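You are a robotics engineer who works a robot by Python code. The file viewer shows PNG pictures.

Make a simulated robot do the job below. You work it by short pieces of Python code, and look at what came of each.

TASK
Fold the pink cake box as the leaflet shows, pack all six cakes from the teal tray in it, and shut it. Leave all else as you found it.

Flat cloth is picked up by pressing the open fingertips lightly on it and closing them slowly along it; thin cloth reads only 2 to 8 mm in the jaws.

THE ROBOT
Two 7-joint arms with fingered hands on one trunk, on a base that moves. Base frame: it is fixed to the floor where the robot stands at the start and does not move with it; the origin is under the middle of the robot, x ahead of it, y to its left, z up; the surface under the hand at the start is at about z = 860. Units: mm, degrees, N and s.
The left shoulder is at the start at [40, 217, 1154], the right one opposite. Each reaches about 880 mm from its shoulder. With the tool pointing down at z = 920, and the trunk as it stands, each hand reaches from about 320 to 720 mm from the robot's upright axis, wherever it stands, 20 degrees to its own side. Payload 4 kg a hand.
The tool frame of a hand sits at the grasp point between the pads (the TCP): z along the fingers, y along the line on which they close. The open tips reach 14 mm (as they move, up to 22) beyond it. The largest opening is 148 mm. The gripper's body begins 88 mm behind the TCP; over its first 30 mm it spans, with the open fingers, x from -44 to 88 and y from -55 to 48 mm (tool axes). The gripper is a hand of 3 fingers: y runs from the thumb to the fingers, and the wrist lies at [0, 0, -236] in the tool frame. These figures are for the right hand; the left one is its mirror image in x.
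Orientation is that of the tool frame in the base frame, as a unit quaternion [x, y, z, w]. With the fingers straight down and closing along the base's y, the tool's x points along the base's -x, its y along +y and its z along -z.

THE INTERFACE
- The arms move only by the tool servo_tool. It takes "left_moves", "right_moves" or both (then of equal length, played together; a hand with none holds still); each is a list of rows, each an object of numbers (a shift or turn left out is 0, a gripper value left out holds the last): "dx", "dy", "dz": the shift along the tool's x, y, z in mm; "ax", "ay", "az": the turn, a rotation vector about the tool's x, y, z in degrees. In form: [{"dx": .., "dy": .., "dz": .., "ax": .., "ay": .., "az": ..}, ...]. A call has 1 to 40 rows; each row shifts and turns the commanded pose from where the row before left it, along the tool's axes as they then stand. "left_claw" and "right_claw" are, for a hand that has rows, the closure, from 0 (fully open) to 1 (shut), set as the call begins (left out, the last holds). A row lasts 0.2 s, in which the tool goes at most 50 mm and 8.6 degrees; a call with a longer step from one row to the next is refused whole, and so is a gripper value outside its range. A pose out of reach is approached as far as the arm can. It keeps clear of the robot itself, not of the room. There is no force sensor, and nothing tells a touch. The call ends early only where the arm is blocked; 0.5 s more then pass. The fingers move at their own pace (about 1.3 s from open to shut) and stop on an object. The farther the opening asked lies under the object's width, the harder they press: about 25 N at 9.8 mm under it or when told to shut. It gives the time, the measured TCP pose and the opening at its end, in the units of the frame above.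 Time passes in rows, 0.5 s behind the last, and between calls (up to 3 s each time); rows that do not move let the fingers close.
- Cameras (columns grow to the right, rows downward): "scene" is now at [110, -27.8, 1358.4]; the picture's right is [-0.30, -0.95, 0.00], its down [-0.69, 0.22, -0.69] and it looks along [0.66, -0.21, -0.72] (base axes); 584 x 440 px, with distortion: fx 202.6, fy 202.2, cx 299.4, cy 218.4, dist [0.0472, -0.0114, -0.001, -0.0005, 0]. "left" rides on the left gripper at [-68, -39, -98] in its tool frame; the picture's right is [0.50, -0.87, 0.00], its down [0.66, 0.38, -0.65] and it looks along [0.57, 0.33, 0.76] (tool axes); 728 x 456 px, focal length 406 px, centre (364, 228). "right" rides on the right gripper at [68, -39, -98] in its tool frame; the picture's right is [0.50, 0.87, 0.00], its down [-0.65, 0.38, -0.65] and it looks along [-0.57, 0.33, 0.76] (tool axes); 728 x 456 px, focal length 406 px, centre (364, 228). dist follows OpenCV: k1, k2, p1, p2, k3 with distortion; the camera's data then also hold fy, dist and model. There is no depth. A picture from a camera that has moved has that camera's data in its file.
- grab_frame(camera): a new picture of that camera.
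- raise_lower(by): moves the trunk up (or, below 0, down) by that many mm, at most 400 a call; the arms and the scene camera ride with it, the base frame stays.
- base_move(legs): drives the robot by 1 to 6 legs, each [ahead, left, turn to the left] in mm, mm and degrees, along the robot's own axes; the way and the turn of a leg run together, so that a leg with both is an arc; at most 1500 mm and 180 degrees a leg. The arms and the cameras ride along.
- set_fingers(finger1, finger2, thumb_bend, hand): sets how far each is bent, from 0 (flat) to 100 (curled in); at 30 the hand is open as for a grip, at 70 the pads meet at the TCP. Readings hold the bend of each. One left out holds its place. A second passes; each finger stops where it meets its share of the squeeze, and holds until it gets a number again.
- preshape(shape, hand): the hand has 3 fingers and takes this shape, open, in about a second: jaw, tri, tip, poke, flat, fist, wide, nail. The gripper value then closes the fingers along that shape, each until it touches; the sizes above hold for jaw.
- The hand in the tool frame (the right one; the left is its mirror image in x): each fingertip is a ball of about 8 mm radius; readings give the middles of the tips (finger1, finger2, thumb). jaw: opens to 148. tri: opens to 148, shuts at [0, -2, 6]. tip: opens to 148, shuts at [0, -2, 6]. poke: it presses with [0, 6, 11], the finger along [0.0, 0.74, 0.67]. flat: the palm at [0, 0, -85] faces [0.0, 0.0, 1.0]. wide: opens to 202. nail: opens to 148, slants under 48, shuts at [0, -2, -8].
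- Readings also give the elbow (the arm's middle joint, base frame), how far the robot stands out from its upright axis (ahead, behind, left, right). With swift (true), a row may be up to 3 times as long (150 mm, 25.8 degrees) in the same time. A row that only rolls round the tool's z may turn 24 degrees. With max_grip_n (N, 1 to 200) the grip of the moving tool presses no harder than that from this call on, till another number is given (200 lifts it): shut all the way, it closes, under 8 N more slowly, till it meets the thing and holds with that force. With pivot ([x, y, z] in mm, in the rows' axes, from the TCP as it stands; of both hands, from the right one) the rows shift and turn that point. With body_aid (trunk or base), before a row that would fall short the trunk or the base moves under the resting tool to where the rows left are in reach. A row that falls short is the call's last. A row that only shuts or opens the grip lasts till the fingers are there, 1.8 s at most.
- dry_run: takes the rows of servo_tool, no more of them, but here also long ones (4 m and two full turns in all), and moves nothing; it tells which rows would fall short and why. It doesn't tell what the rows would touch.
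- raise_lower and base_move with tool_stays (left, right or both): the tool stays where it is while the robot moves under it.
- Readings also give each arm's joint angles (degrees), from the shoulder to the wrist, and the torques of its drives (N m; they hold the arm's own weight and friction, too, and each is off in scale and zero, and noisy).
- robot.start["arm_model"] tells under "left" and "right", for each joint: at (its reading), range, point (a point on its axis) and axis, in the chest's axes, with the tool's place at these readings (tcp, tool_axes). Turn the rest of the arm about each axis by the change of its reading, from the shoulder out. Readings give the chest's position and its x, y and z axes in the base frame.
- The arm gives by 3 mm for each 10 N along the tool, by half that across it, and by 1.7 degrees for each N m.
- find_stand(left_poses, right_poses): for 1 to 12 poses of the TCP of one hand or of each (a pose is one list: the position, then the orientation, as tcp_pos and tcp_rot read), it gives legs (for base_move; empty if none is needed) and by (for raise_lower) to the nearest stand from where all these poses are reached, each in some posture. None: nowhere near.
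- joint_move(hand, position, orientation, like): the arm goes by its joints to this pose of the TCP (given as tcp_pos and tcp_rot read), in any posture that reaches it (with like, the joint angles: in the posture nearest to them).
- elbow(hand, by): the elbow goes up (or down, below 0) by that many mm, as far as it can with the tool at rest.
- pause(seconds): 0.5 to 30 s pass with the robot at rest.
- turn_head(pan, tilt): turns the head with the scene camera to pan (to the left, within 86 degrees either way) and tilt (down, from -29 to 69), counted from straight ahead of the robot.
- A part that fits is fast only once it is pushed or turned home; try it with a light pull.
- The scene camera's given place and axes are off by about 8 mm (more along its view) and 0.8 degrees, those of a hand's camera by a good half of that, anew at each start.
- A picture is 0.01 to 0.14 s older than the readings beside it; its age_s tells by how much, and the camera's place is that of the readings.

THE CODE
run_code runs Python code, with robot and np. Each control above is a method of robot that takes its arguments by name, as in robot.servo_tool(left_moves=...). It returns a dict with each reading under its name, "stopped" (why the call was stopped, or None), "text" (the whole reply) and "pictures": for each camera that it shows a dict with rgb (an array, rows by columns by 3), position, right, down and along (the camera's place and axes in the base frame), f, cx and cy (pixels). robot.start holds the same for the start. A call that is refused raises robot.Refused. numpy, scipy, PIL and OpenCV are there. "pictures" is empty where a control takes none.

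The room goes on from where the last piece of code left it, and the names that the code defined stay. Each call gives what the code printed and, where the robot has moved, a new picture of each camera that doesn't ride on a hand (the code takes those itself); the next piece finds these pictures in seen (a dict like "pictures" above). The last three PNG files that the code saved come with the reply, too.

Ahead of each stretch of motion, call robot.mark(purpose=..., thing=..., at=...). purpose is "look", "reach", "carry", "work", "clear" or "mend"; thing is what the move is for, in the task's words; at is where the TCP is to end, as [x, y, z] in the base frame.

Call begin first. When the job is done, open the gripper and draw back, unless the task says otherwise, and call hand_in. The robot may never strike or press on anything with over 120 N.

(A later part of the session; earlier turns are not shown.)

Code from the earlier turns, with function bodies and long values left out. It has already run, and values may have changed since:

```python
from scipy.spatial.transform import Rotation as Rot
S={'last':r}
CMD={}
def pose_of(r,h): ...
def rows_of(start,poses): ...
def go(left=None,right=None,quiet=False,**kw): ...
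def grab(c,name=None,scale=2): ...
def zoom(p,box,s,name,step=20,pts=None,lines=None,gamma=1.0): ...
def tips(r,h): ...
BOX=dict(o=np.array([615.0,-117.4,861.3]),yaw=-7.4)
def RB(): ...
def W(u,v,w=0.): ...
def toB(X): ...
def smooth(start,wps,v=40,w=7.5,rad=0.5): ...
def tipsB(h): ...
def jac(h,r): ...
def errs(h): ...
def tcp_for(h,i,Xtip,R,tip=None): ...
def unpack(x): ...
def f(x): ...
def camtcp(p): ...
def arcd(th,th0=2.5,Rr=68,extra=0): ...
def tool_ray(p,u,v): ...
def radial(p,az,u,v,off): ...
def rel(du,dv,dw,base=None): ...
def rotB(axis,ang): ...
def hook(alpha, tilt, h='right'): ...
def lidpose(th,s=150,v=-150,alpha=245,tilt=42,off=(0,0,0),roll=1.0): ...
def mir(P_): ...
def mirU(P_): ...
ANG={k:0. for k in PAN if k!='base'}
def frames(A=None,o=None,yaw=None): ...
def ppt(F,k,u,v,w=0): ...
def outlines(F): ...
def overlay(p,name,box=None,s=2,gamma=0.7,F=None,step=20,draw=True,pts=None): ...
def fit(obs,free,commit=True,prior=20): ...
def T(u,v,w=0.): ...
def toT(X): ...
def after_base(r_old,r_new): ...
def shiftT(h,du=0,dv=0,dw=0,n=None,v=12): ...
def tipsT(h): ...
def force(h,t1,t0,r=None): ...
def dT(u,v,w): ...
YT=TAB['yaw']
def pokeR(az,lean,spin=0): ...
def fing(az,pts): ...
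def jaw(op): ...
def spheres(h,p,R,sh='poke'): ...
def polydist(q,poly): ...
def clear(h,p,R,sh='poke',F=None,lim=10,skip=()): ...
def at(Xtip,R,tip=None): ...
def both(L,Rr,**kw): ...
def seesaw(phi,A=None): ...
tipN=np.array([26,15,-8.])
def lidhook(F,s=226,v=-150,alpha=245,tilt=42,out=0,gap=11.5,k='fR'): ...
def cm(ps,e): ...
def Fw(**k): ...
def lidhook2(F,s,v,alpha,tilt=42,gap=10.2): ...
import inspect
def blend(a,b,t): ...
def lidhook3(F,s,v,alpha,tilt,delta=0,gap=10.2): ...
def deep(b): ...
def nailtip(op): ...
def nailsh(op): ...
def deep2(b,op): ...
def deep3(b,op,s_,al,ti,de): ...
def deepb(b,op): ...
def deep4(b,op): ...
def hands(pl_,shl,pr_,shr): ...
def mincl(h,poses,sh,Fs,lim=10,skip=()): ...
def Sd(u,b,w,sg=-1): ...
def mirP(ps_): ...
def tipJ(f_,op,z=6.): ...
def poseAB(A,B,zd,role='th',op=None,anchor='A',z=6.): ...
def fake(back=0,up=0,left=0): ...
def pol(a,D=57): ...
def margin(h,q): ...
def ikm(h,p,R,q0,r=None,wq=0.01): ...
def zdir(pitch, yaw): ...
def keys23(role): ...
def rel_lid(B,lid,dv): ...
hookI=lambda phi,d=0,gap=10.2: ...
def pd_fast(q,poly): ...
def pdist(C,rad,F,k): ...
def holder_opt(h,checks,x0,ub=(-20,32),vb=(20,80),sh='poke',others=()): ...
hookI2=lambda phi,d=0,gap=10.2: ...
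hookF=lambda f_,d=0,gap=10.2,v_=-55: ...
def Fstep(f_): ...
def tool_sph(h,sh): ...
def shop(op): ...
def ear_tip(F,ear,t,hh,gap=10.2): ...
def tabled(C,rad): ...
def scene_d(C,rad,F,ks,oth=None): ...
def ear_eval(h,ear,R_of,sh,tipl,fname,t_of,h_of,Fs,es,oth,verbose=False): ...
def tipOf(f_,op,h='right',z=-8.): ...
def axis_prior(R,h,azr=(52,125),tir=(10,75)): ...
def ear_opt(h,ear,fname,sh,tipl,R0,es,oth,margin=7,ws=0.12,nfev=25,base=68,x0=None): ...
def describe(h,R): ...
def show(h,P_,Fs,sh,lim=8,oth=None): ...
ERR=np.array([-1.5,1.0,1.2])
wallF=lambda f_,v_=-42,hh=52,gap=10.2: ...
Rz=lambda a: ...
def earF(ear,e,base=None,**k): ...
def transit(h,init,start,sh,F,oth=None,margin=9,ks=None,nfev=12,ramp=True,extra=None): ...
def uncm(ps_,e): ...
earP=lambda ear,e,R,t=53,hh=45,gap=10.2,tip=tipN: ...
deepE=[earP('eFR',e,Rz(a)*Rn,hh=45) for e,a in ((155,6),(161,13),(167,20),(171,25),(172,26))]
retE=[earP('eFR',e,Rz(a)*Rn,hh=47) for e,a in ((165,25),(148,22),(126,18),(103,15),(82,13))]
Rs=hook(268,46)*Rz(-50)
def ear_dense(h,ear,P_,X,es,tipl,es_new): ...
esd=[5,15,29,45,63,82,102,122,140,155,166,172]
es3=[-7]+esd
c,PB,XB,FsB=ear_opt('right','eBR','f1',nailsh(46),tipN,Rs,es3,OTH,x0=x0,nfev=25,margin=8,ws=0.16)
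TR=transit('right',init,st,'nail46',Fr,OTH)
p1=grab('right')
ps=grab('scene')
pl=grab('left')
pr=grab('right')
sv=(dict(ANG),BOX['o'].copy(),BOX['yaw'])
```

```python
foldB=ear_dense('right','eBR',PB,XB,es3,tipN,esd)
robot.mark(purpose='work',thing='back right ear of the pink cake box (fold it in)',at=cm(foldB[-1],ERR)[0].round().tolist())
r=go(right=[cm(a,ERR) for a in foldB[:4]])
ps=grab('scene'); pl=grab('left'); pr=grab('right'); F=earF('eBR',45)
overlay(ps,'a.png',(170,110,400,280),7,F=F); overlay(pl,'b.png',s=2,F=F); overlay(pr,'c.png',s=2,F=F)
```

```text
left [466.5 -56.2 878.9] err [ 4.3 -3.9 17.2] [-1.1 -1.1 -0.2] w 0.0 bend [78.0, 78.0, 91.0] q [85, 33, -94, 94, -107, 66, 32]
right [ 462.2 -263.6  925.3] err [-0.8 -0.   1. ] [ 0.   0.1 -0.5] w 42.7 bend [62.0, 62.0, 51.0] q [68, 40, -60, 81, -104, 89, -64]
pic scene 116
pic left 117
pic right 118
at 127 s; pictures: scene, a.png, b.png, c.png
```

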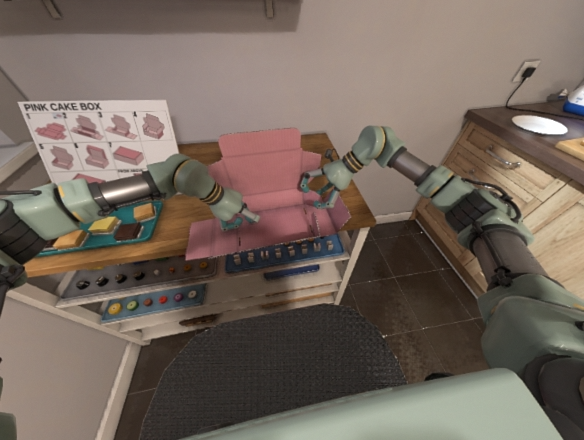

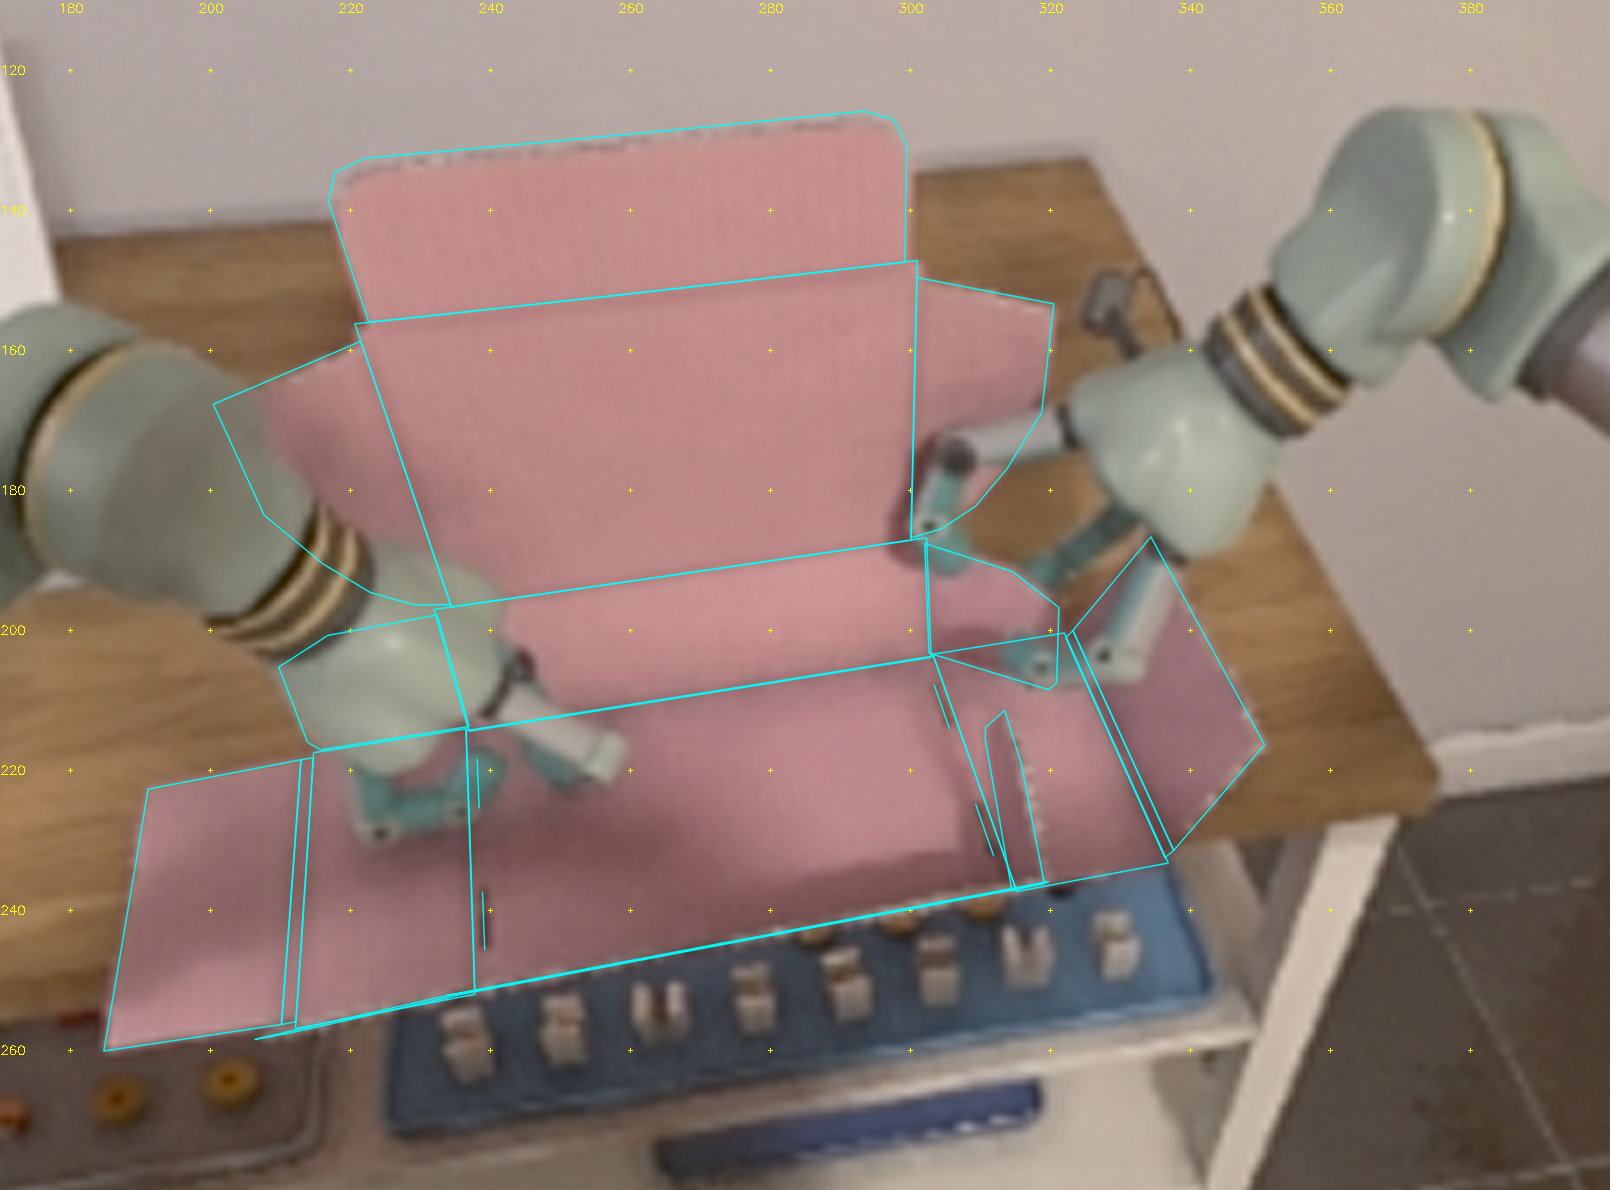

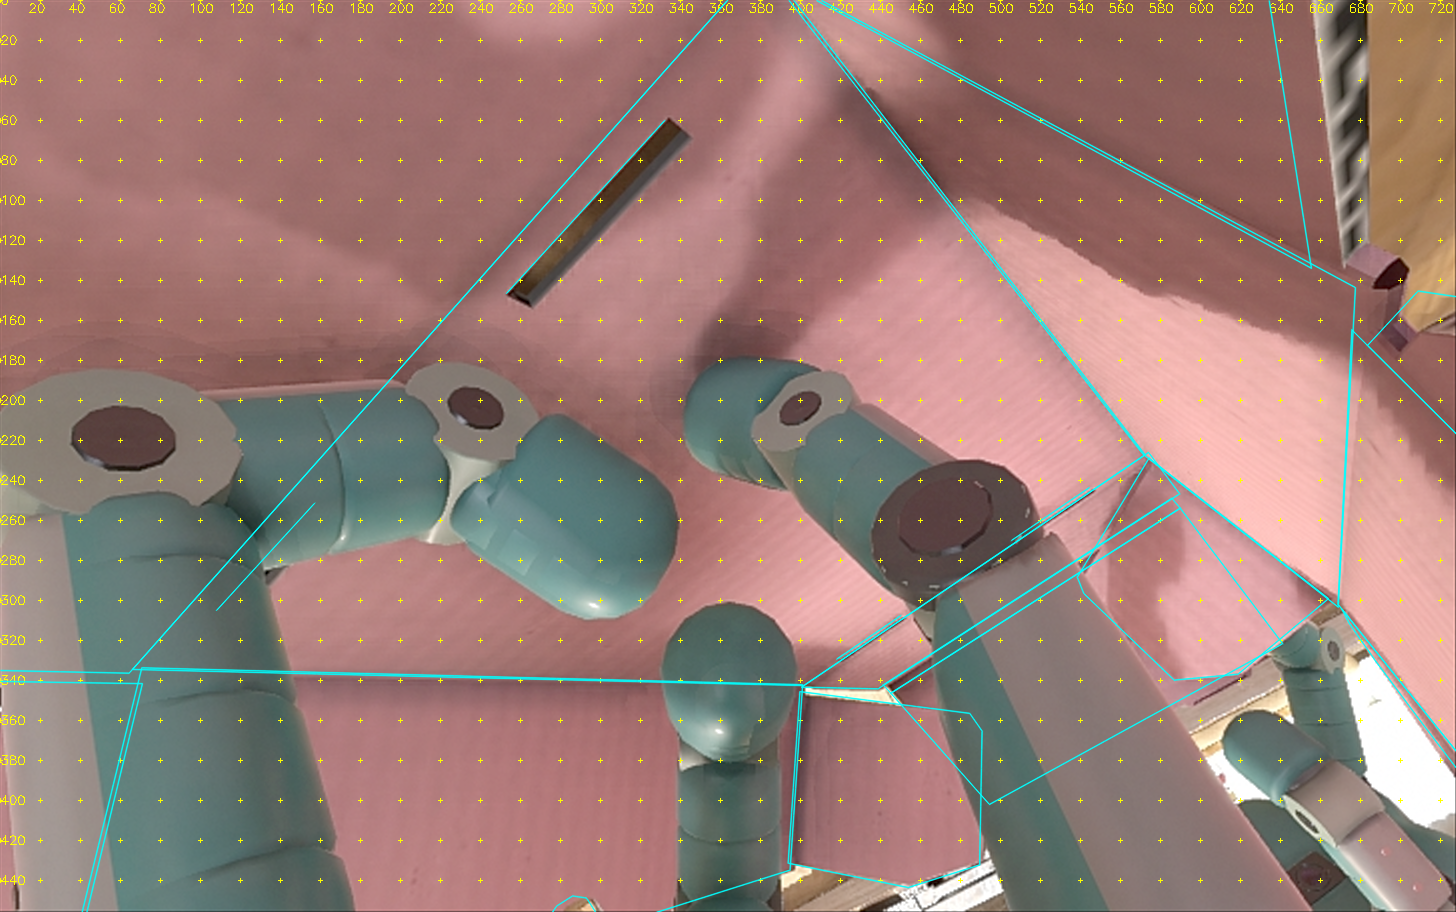

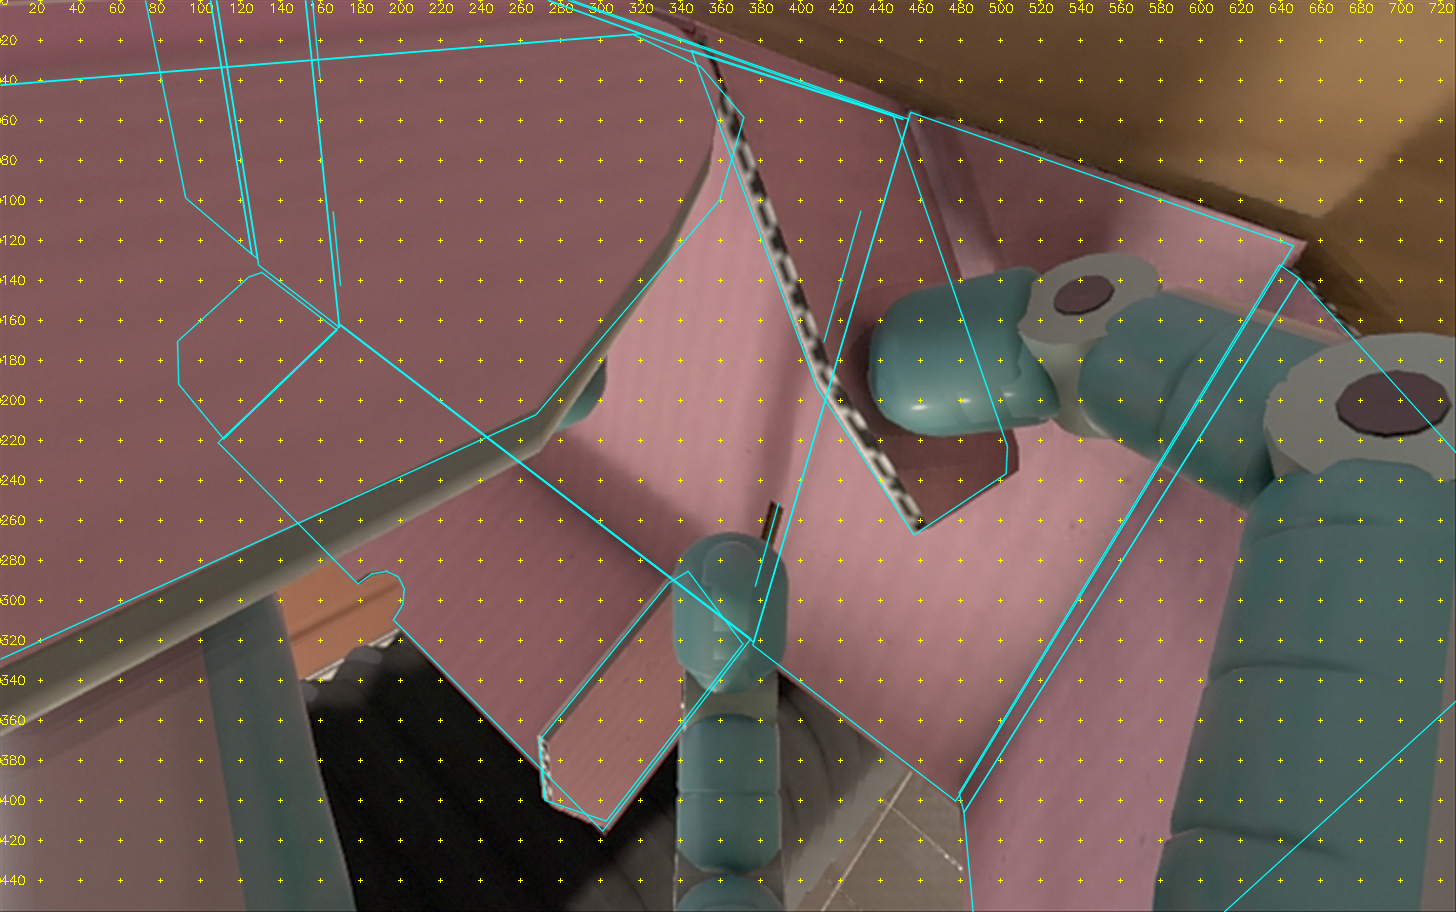

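```python
DEF=dict(x=[0,15,45,90,150,175],y=[0,14,11.5,0,-8,-11])
def earF(ear,e,base=None,**k):
    wall='F' if ear[1]=='F' else 'B'; base=base or ANG[wall]
    return Fw(**{ear:e,wall:base+np.interp(e,DEF['x'],DEF['y'])},**k)
src=inspect.getsource(ear_opt).replace("0.03*(x[1]-38)]","HW(es[i])*(x[1]-HT_)]").replace("base=68","base=None").replace("def ear_opt","def ear_opt2")
exec(src); HT_=26; HW=lambda e: 0.03 if e<115 else 0.18
es4=[45,63,82,102,122,140,155,166,172]
x0=np.array([[np.interp(e,es3,XB[:,j]) for j in range(5)] for e in es4]).ravel()
_,Ch,rh=spheres('left',*pose_of(S['last'],'left'),'poke'); OTH=(Ch,rh)
c,PB2,XB2,FsB2=ear_opt2('right','eBR','f1',nailsh(46),tipN,Rs,es4,OTH,x0=x0,nfev=30,margin=7,ws=0.16)
print(round(c,1),[describe('right',p_[1]) for p_ in PB2],XB2[:,:2].round().tolist(),describe('right',CMD['right'][1]))
ed=list(range(48,173,6)); print(mincl('right',ear_dense('right','eBR',PB2,XB2,es4,tipN,ed),'nail46',[earF('eBR',e) for e in ed],lim=8))
print([round(np.linalg.norm([a['ax'],a['ay'],a['az']]),1) for a in rows_of(CMD['right'],PB2[1:])])
```

```text
3.8 [(71, 33, -17), (75, 36, -25), (73, 38, -28), (70, 39, -24), (67, 39, -22), (64, 39, -20), (61, 38, -18), (57, 38, -16), (54, 38, -14)] [[53.0, 42.0], [54.0, 41.0], [55.0, 39.0], [56.0, 35.0], [57.0, 30.0], [58.0, 28.0], [59.0, 27.0], [59.0, 27.0], [60.0, 26.0]] (82, 42, -13)
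{'eBR:f10': -0.0, 'eFR:f20': 7.4, 'eFR:f21': 5.8, 'eFR:f22': 7.3, 'fR:cam': 5.3, 'eBR:f11': 2.1}
[np.float64(18.3), np.float64(4.6), np.float64(2.7), np.float64(1.7), np.float64(2.0), np.float64(2.2), np.float64(2.3), np.float64(2.3)]
at 127 s; pictures: none, as the robot has not moved
```

```python
es5=[45,63,82,102,122,140,155,166,172]
Pm=[(uncm(CMD['right'],ERR))]+PB2[1:]
Xm=np.vstack([[51,52,0,0,0],XB2[1:]])
Pm[1]=(Pm[1][0],Pm[0][1]*Rot.from_rotvec((Pm[0][1].inv()*Pm[1][1]).as_rotvec()*0.8)); Xm[1,:2]=[53,45]
ed=[54,63,75,90,106,123,140,154,165,171,173]
foldB2=ear_dense('right','eBR',Pm,Xm,es5,tipN,ed)
print(mincl('right',foldB2,'nail46',[earF('eBR',e) for e in ed],lim=8),[round(np.linalg.norm([a['ax'],a['ay'],a['az']]),1) for a in rows_of(CMD['right'],foldB2)])
robot.mark(purpose='work',thing='back right ear of the pink cake box (fold it in)',at=cm(foldB2[-1],ERR)[0].round().tolist())
r=go(right=[cm(a,ERR) for a in foldB2])
ps=grab('scene'); pl=grab('left'); pr=grab('right'); F=earF('eBR',172)
overlay(ps,'a.png',(170,110,400,280),7,F=F); overlay(pl,'b.png',s=2,F=F); overlay(pr,'c.png',s=2,F=F)
```

```text
{'eBR:f10': -0.0, 'eFR:f21': 6.2, 'fR:cam': 5.3, 'eBR:f11': 0.8, 'B:f10': 6.3, 'B:f11': 6.3, 'lid:cam': 7.7} [np.float64(7.3), np.float64(7.3), np.float64(4.9), np.float64(2.9), np.float64(1.9), np.float64(1.5), np.float64(1.9), np.float64(2.0), np.float64(2.2), np.float64(2.2), np.float64(0.4)]
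left [465.3 -52.1 877.7] err [ 3.1  0.2 16. ] [-0.8 -0.9 -0. ] w 0.0 bend [78.0, 78.0, 91.0] q [86, 33, -94, 94, -107, 67, 32]
right [ 503.2 -157.4  899.2] err [-0.6  1.3  1.1] [ 0.2 -0.  -0.4] w 42.7 bend [62.0, 62.0, 51.0] q [66, 28, -63, 92, -134, 79, -9]
pic scene 119
pic left 120
pic right 121
at 130 s; pictures: scene, a.png, b.png, c.png
```

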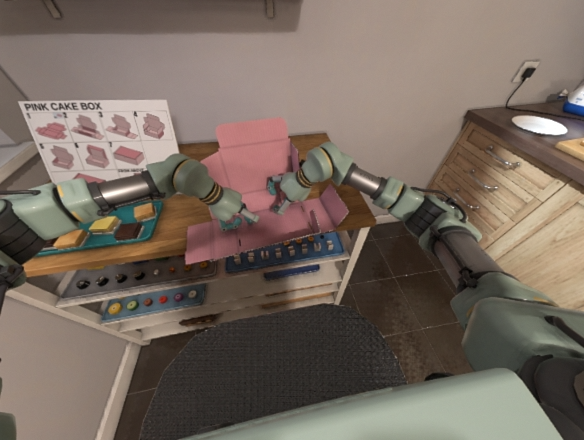

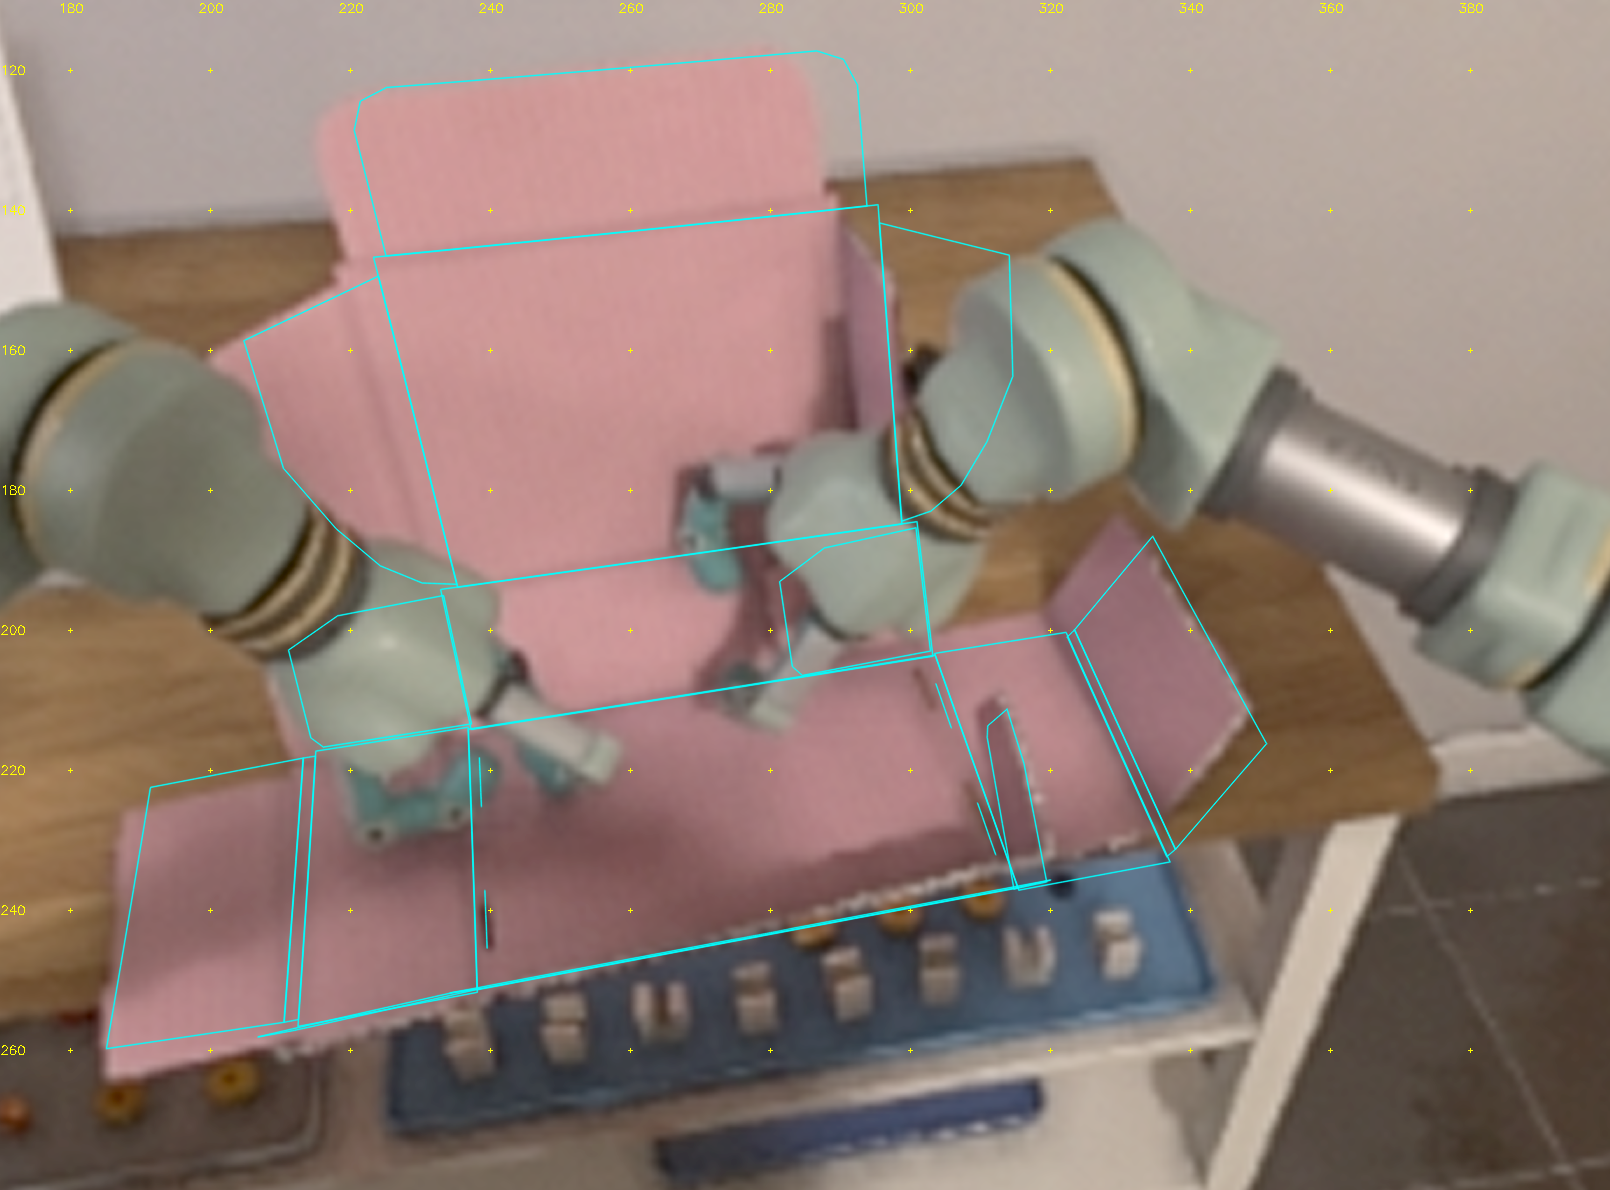

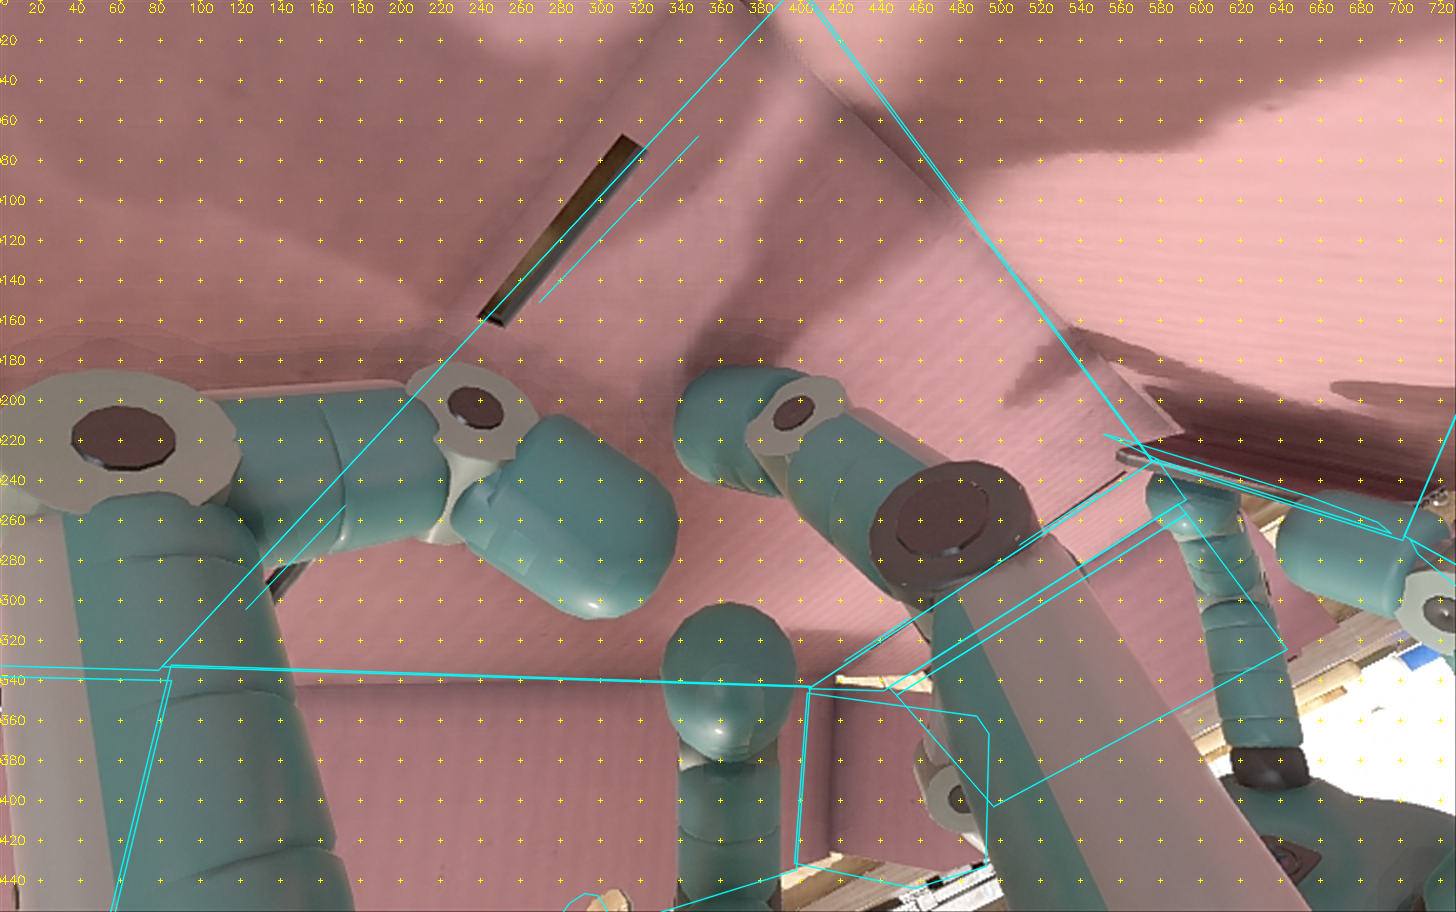

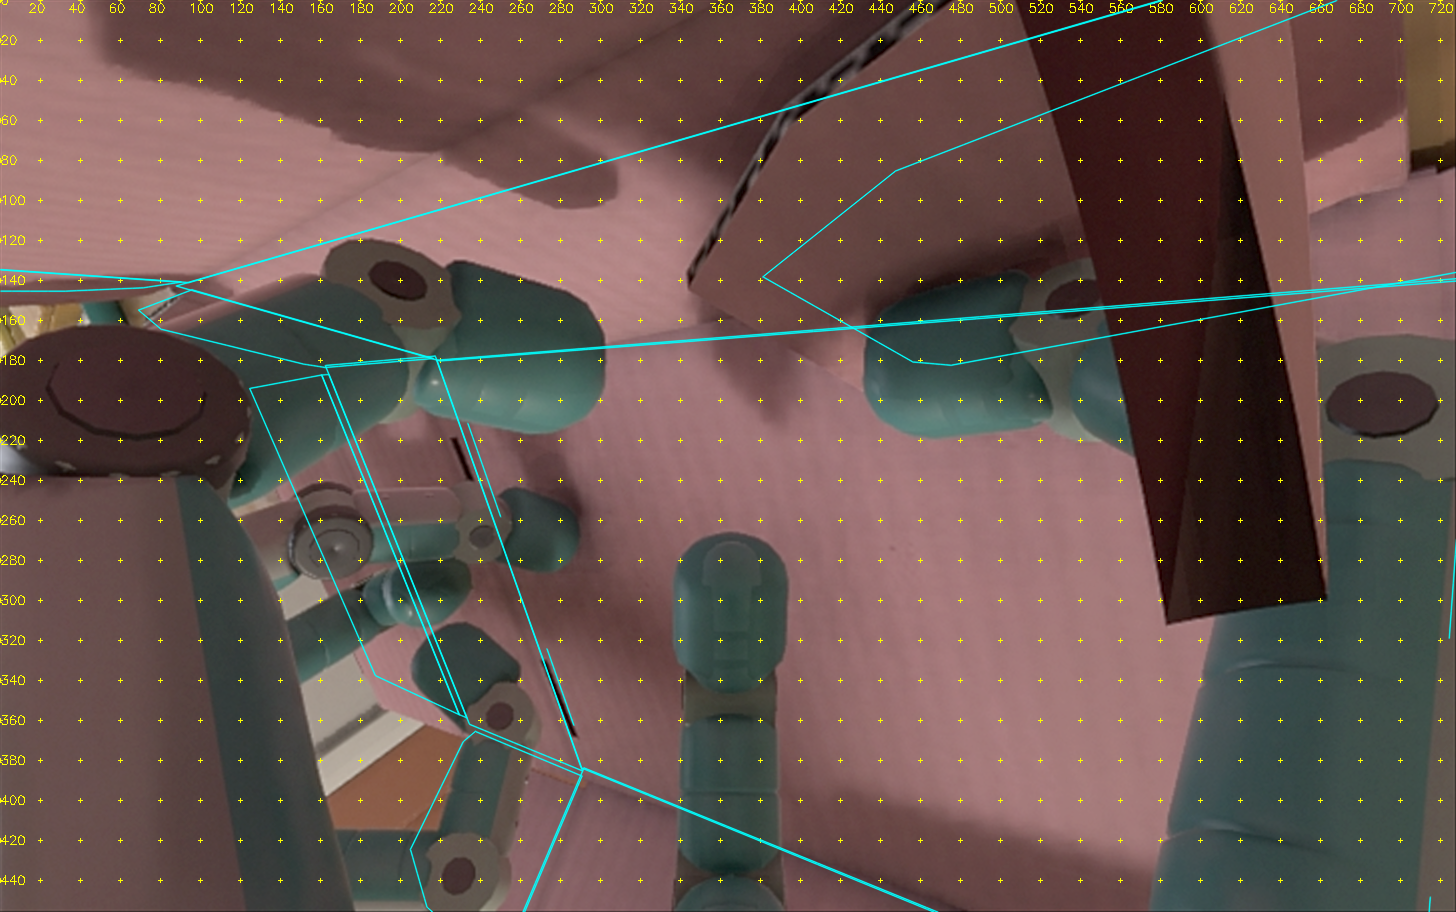

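```python
zoom(ps,(260,110,350,200),16,'a.png',step=10,gamma=0.7)
svA=dict(ANG); ANG.update(B=60,eBR=160,fR=75)
A,o,yaw=fit({121:{('eBR',126.5,-186.5,-1.7):(345,140),('eBR',139,-162,-1.7):(394,60),'sLBb':(226,219),'sLFf':(287,369),'FL':(293,392)},
 120:{('base',56,110):(317,71),('base',24.5,110):(245,160),'sRBb':(563,235),'FWr':(415,428),('eBR',84,-186.4):(558,228)},
 119:{'LIf':(185,264),'LIb':(187.5,226),'RIf':(348.5,211.5),'RIb':(329.8,183.2),'lidFL':(217.5,148),'lidFR':(289.3,137.7),'Rfa':(297,149),'FWr':(319.5,232.5),('eFR',-126.5,-186.5,-0.8):(312.3,209.5)}},['F','B','lid','eBR','fR','x','y','yaw','sR'],commit=True)
overlay(ps,'b.png',(170,110,400,280),7); overlay(pr,'c.png',s=2)
p_,R_=pose_of(S['last'],'right'); F=frames(); print(clear('right',camtcp(pr),R_,'nail46',lim=10), ((pr['position']-F['fR'][1])@F['fR'][0]).round(1))
print([toT(ppt(F,k,a,b)).round(0).tolist() for k,a,b in [('oR',-77,-186),('base',-76,-116),('base',-76,116),('iL',-72,258),('base',0,0)]])
```

```text
res [-0.5, 0.2, -0.0, 0.2, 1.4, 0.3, 0.8, -0.1, 1.0, 0.4, 0.2, -0.4, 0.2, -0.7, -1.5, -0.0, -0.8, 0.3, 2.2, -0.2, -0.1, 0.5, 0.5, 0.5, -0.3, 0.3, 0.1, 0.4, 1.6, 0.3, -1.1, 1.1, 0.0, 0.2, 0.5, -0.7, 0.1, -1.1]
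[ 435.9 -122.7  861.8] -0.23 {'F': np.float64(56.4), 'eFL': -2, 'eFR': np.float64(88.9), 'B': np.float64(50.9), 'eBR': np.float64(163.6), 'lid': np.float64(17.4), 'fR': np.float64(81.1), 'sR': np.float64(51.4), 'iR': 10}
{'eBR:f10': 0.4, 'eBR:f11': 5.7, 'fR:cam': -7.2} [ 206.8 -156.9   -2.6]
[[-231.0, -222.0, 0.0], [-239.0, -152.0, 0.0], [-268.0, 78.0, 0.0], [-281.0, 219.0, 0.0], [-178.0, -28.0, 0.0]]
at 130 s; pictures: a.png, b.png, c.png
```

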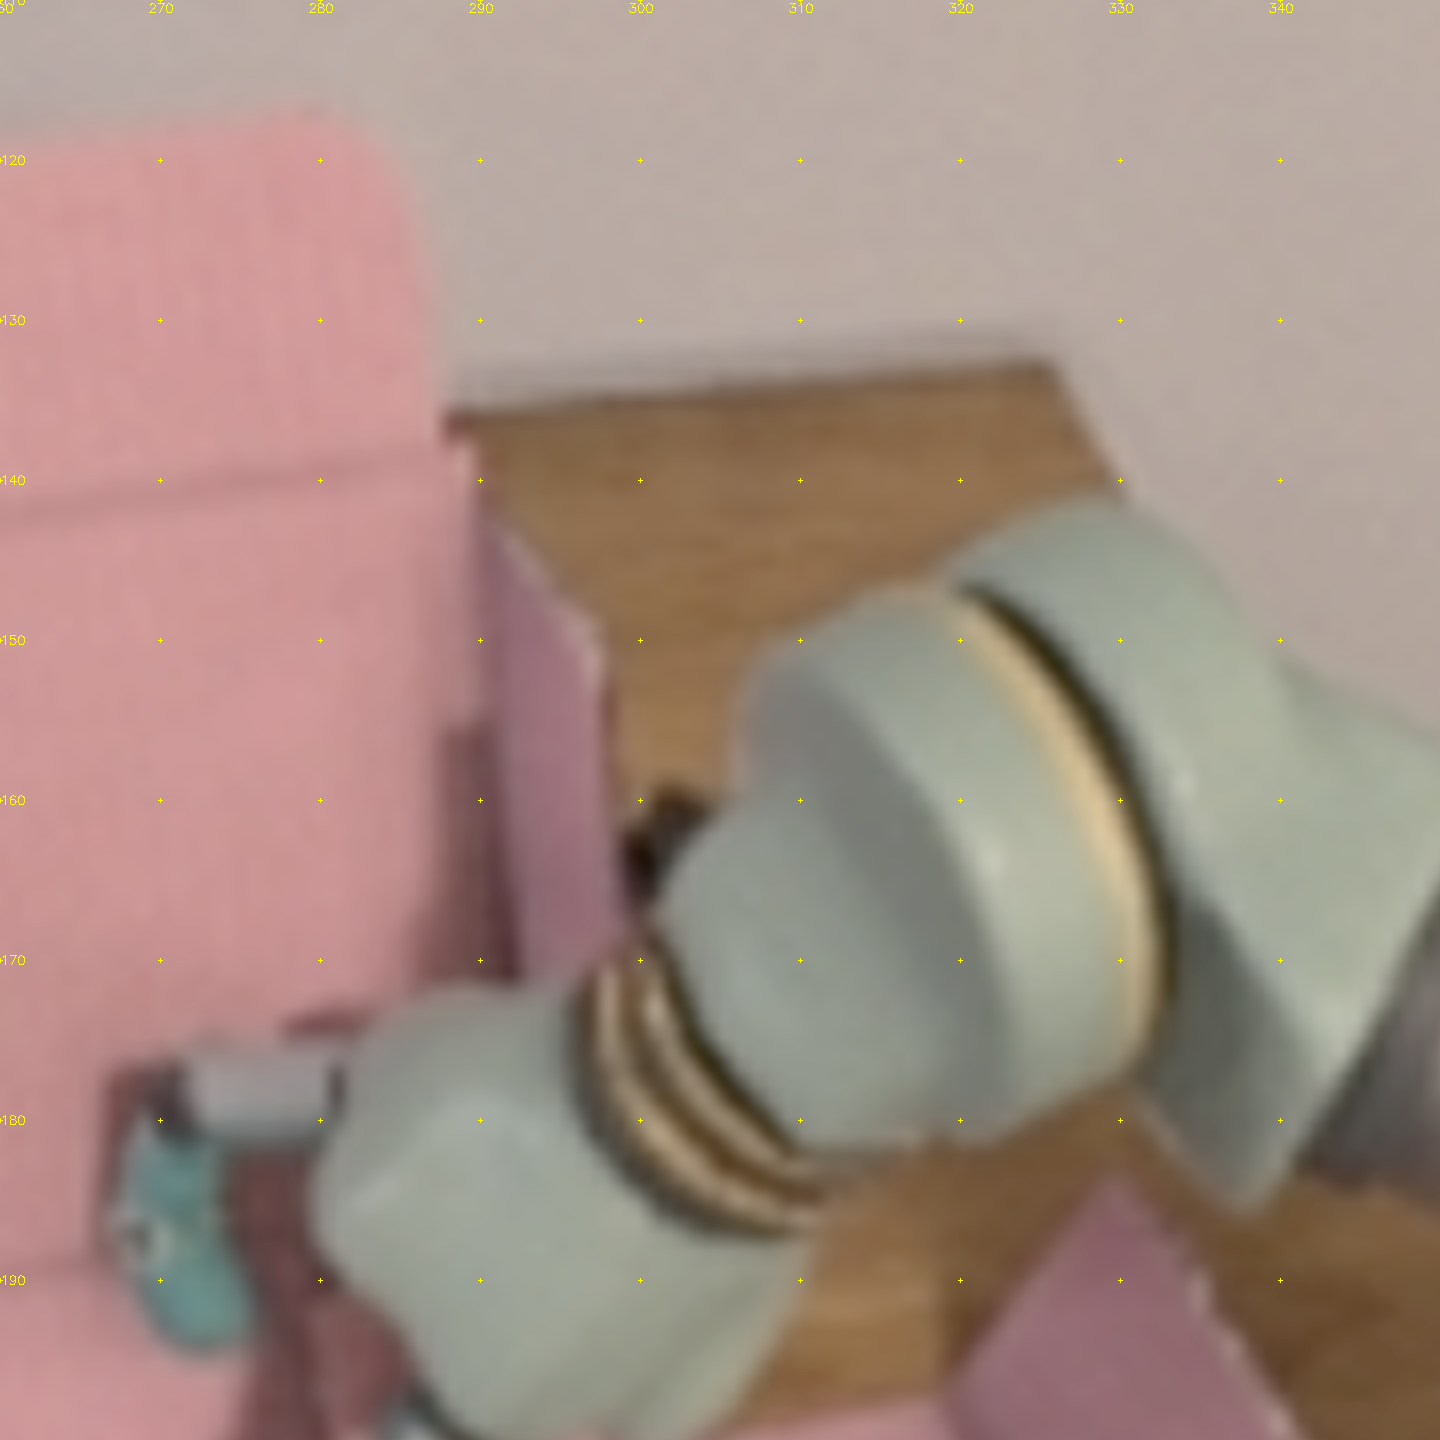

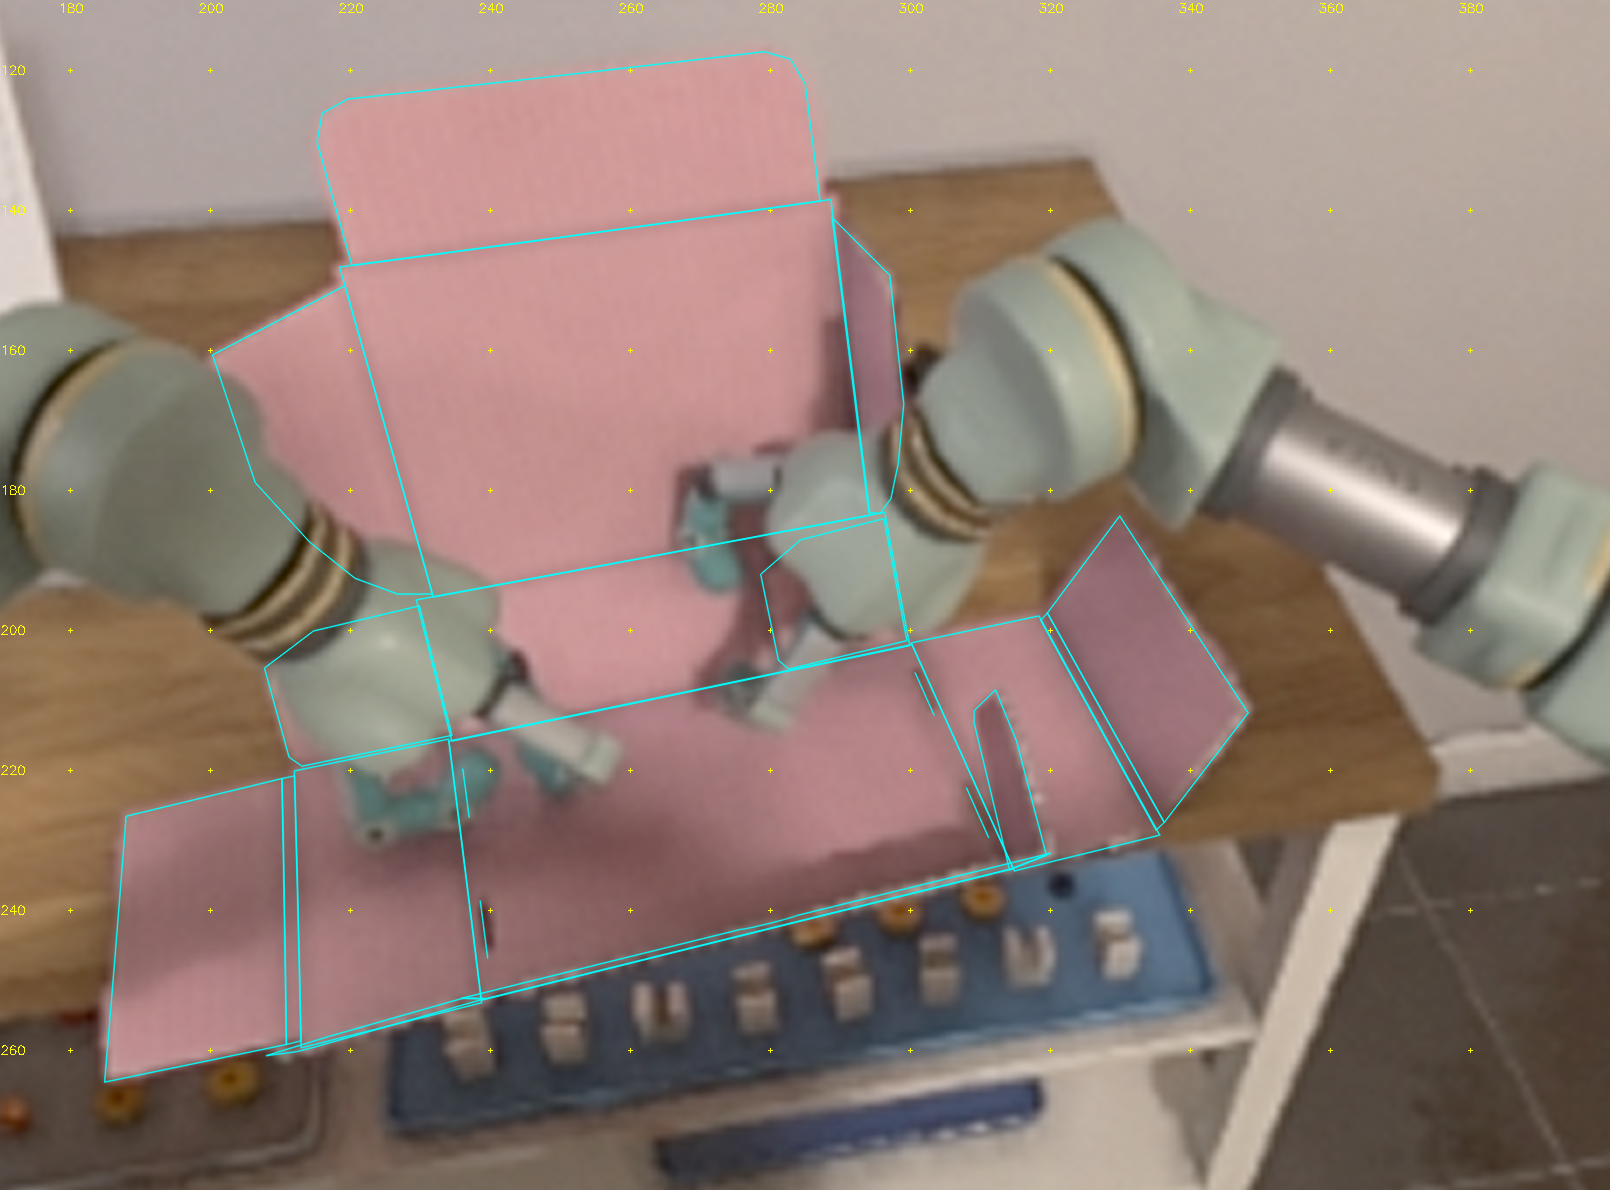

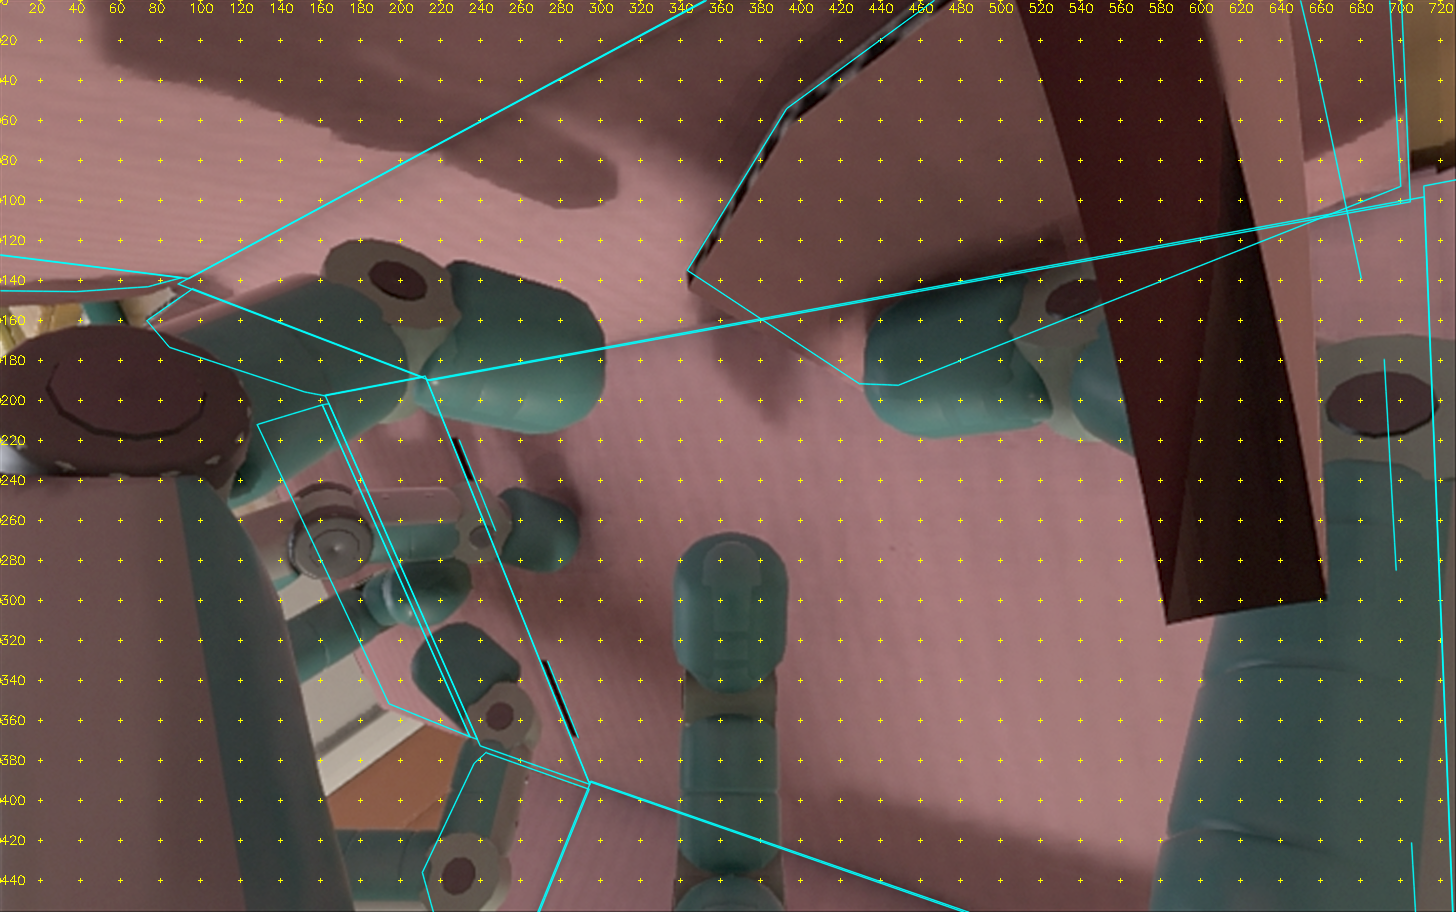

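```python
ANG.update(B=52,lid=15,fR=40,eBR=82,F=56)
DEF=dict(x=[0,15,45,90,150,175],y=[0,14,11.5,0,-8,-11])
cur=uncm(CMD['right'],ERR); print(describe('right',cur[1]))
F=Fw(B=51,eBR=163.6); print(((cur[0]+cur[1].apply(tipN)-F['eBR'][1])@F['eBR'][0]).round(1))
ret=[]
for e,hh,a in ((158,26,2),(146,27,5),(130,29,9),(112,32,12),(94,36,14),(78,40,16)):
    F=Fw(B=52,eBR=e,fR=np.interp(e,[100,164],[40,81])); ps_=at(ear_tip(F,'eBR',56,hh),Rz(a)*cur[1],tipN); ret.append(ps_)
    C=ps_[0]+ps_[1].apply([68,-39,-98]); Fq=Fw(B=52,fR=40)
    print(e,clear('right',*ps_,'nail46',F=F,lim=8),toB(C).round(),((C-Fq['fR'][1])@Fq['fR'][0]).round())
print(toB(ret[-1][0]).round(),toB(ret[-1][0]+ret[-1][1].apply(tipN)).round())
```

```text
(50, 38, -14)
[  96.1 -168.1  -10.7]
158 {'eBR:f10': 0.0, 'eBR:f11': 6.7, 'fR:cam': -12.0} [  97. -116.  135.] [ 212. -147.   33.]
146 {'eBR:f10': 0.0, 'fR:cam': -15.4} [  93. -122.  142.] [ 216. -156.   34.]
130 {'eBR:f10': -0.0, 'fR:cam': -7.9} [  90. -132.  150.] [ 222. -167.   32.]
112 {'eBR:f10': -0.0, 'fR:cam': 3.1} [  89. -147.  156.] [ 227. -181.   25.]
94 {'eBR:f10': -0.0} [  92. -163.  160.] [ 232. -192.   13.]
78 {'eBR:f10': -0.0} [  99. -177.  160.] [ 236. -199.   -0.]
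[  48. -107.   70.] [  59. -135.   64.]
at 130 s; pictures: none, as the robot has not moved
```

```python
def pokeB(az,le,sp): return pokeR(az+BOX['yaw']-YT,le,sp)
RH=pokeB(68,44,-8); print(describe('right',RH))
up=smooth(ret[-1],[(ret[-1][0]+RB().apply([-10,-16,30]),ret[-1][1]),(W(5,-115,165),RH)],v=36)
Fr=frames(); print(mincl('right',up,'nail46',Fr,lim=12), clear('right',*up[-1],jaw(148),lim=25), hands(pose_of(S['last'],'left'),'poke',up[-1],jaw(148)))
Rr=[cm(a,ERR) for a in ret+up]
robot.mark(purpose='clear',thing='back right ear of the pink cake box',at=Rr[-1][0].round().tolist())
r=go(right=Rr)
ps=grab('scene'); pl=grab('left'); pr=grab('right')
overlay(ps,'a.png',(170,110,400,280),7); overlay(pl,'b.png',s=2); overlay(pr,'c.png',s=2)
```

```text
(68, 44, -8)
{'eBR:f10': 8.1} {} (156.2, 'f21', 'f20')
left [463.3 -53.4 877.3] err [ 1.1 -1.1 15.6] [-0.6 -0.9  0.1] w 0.0 bend [78.0, 78.0, 89.0] q [85, 33, -94, 94, -107, 67, 32]
right [ 442.1 -240.3 1026.8] err [ 0.2 -1.6  1.2] [-0.1  0.1 -0.4] w 42.5 bend [62.0, 62.0, 51.0] q [73, 43, -55, 96, -107, 89, -45]
pic scene 122
pic left 123
pic right 124
at 133 s; pictures: scene, a.png, b.png, c.png
```

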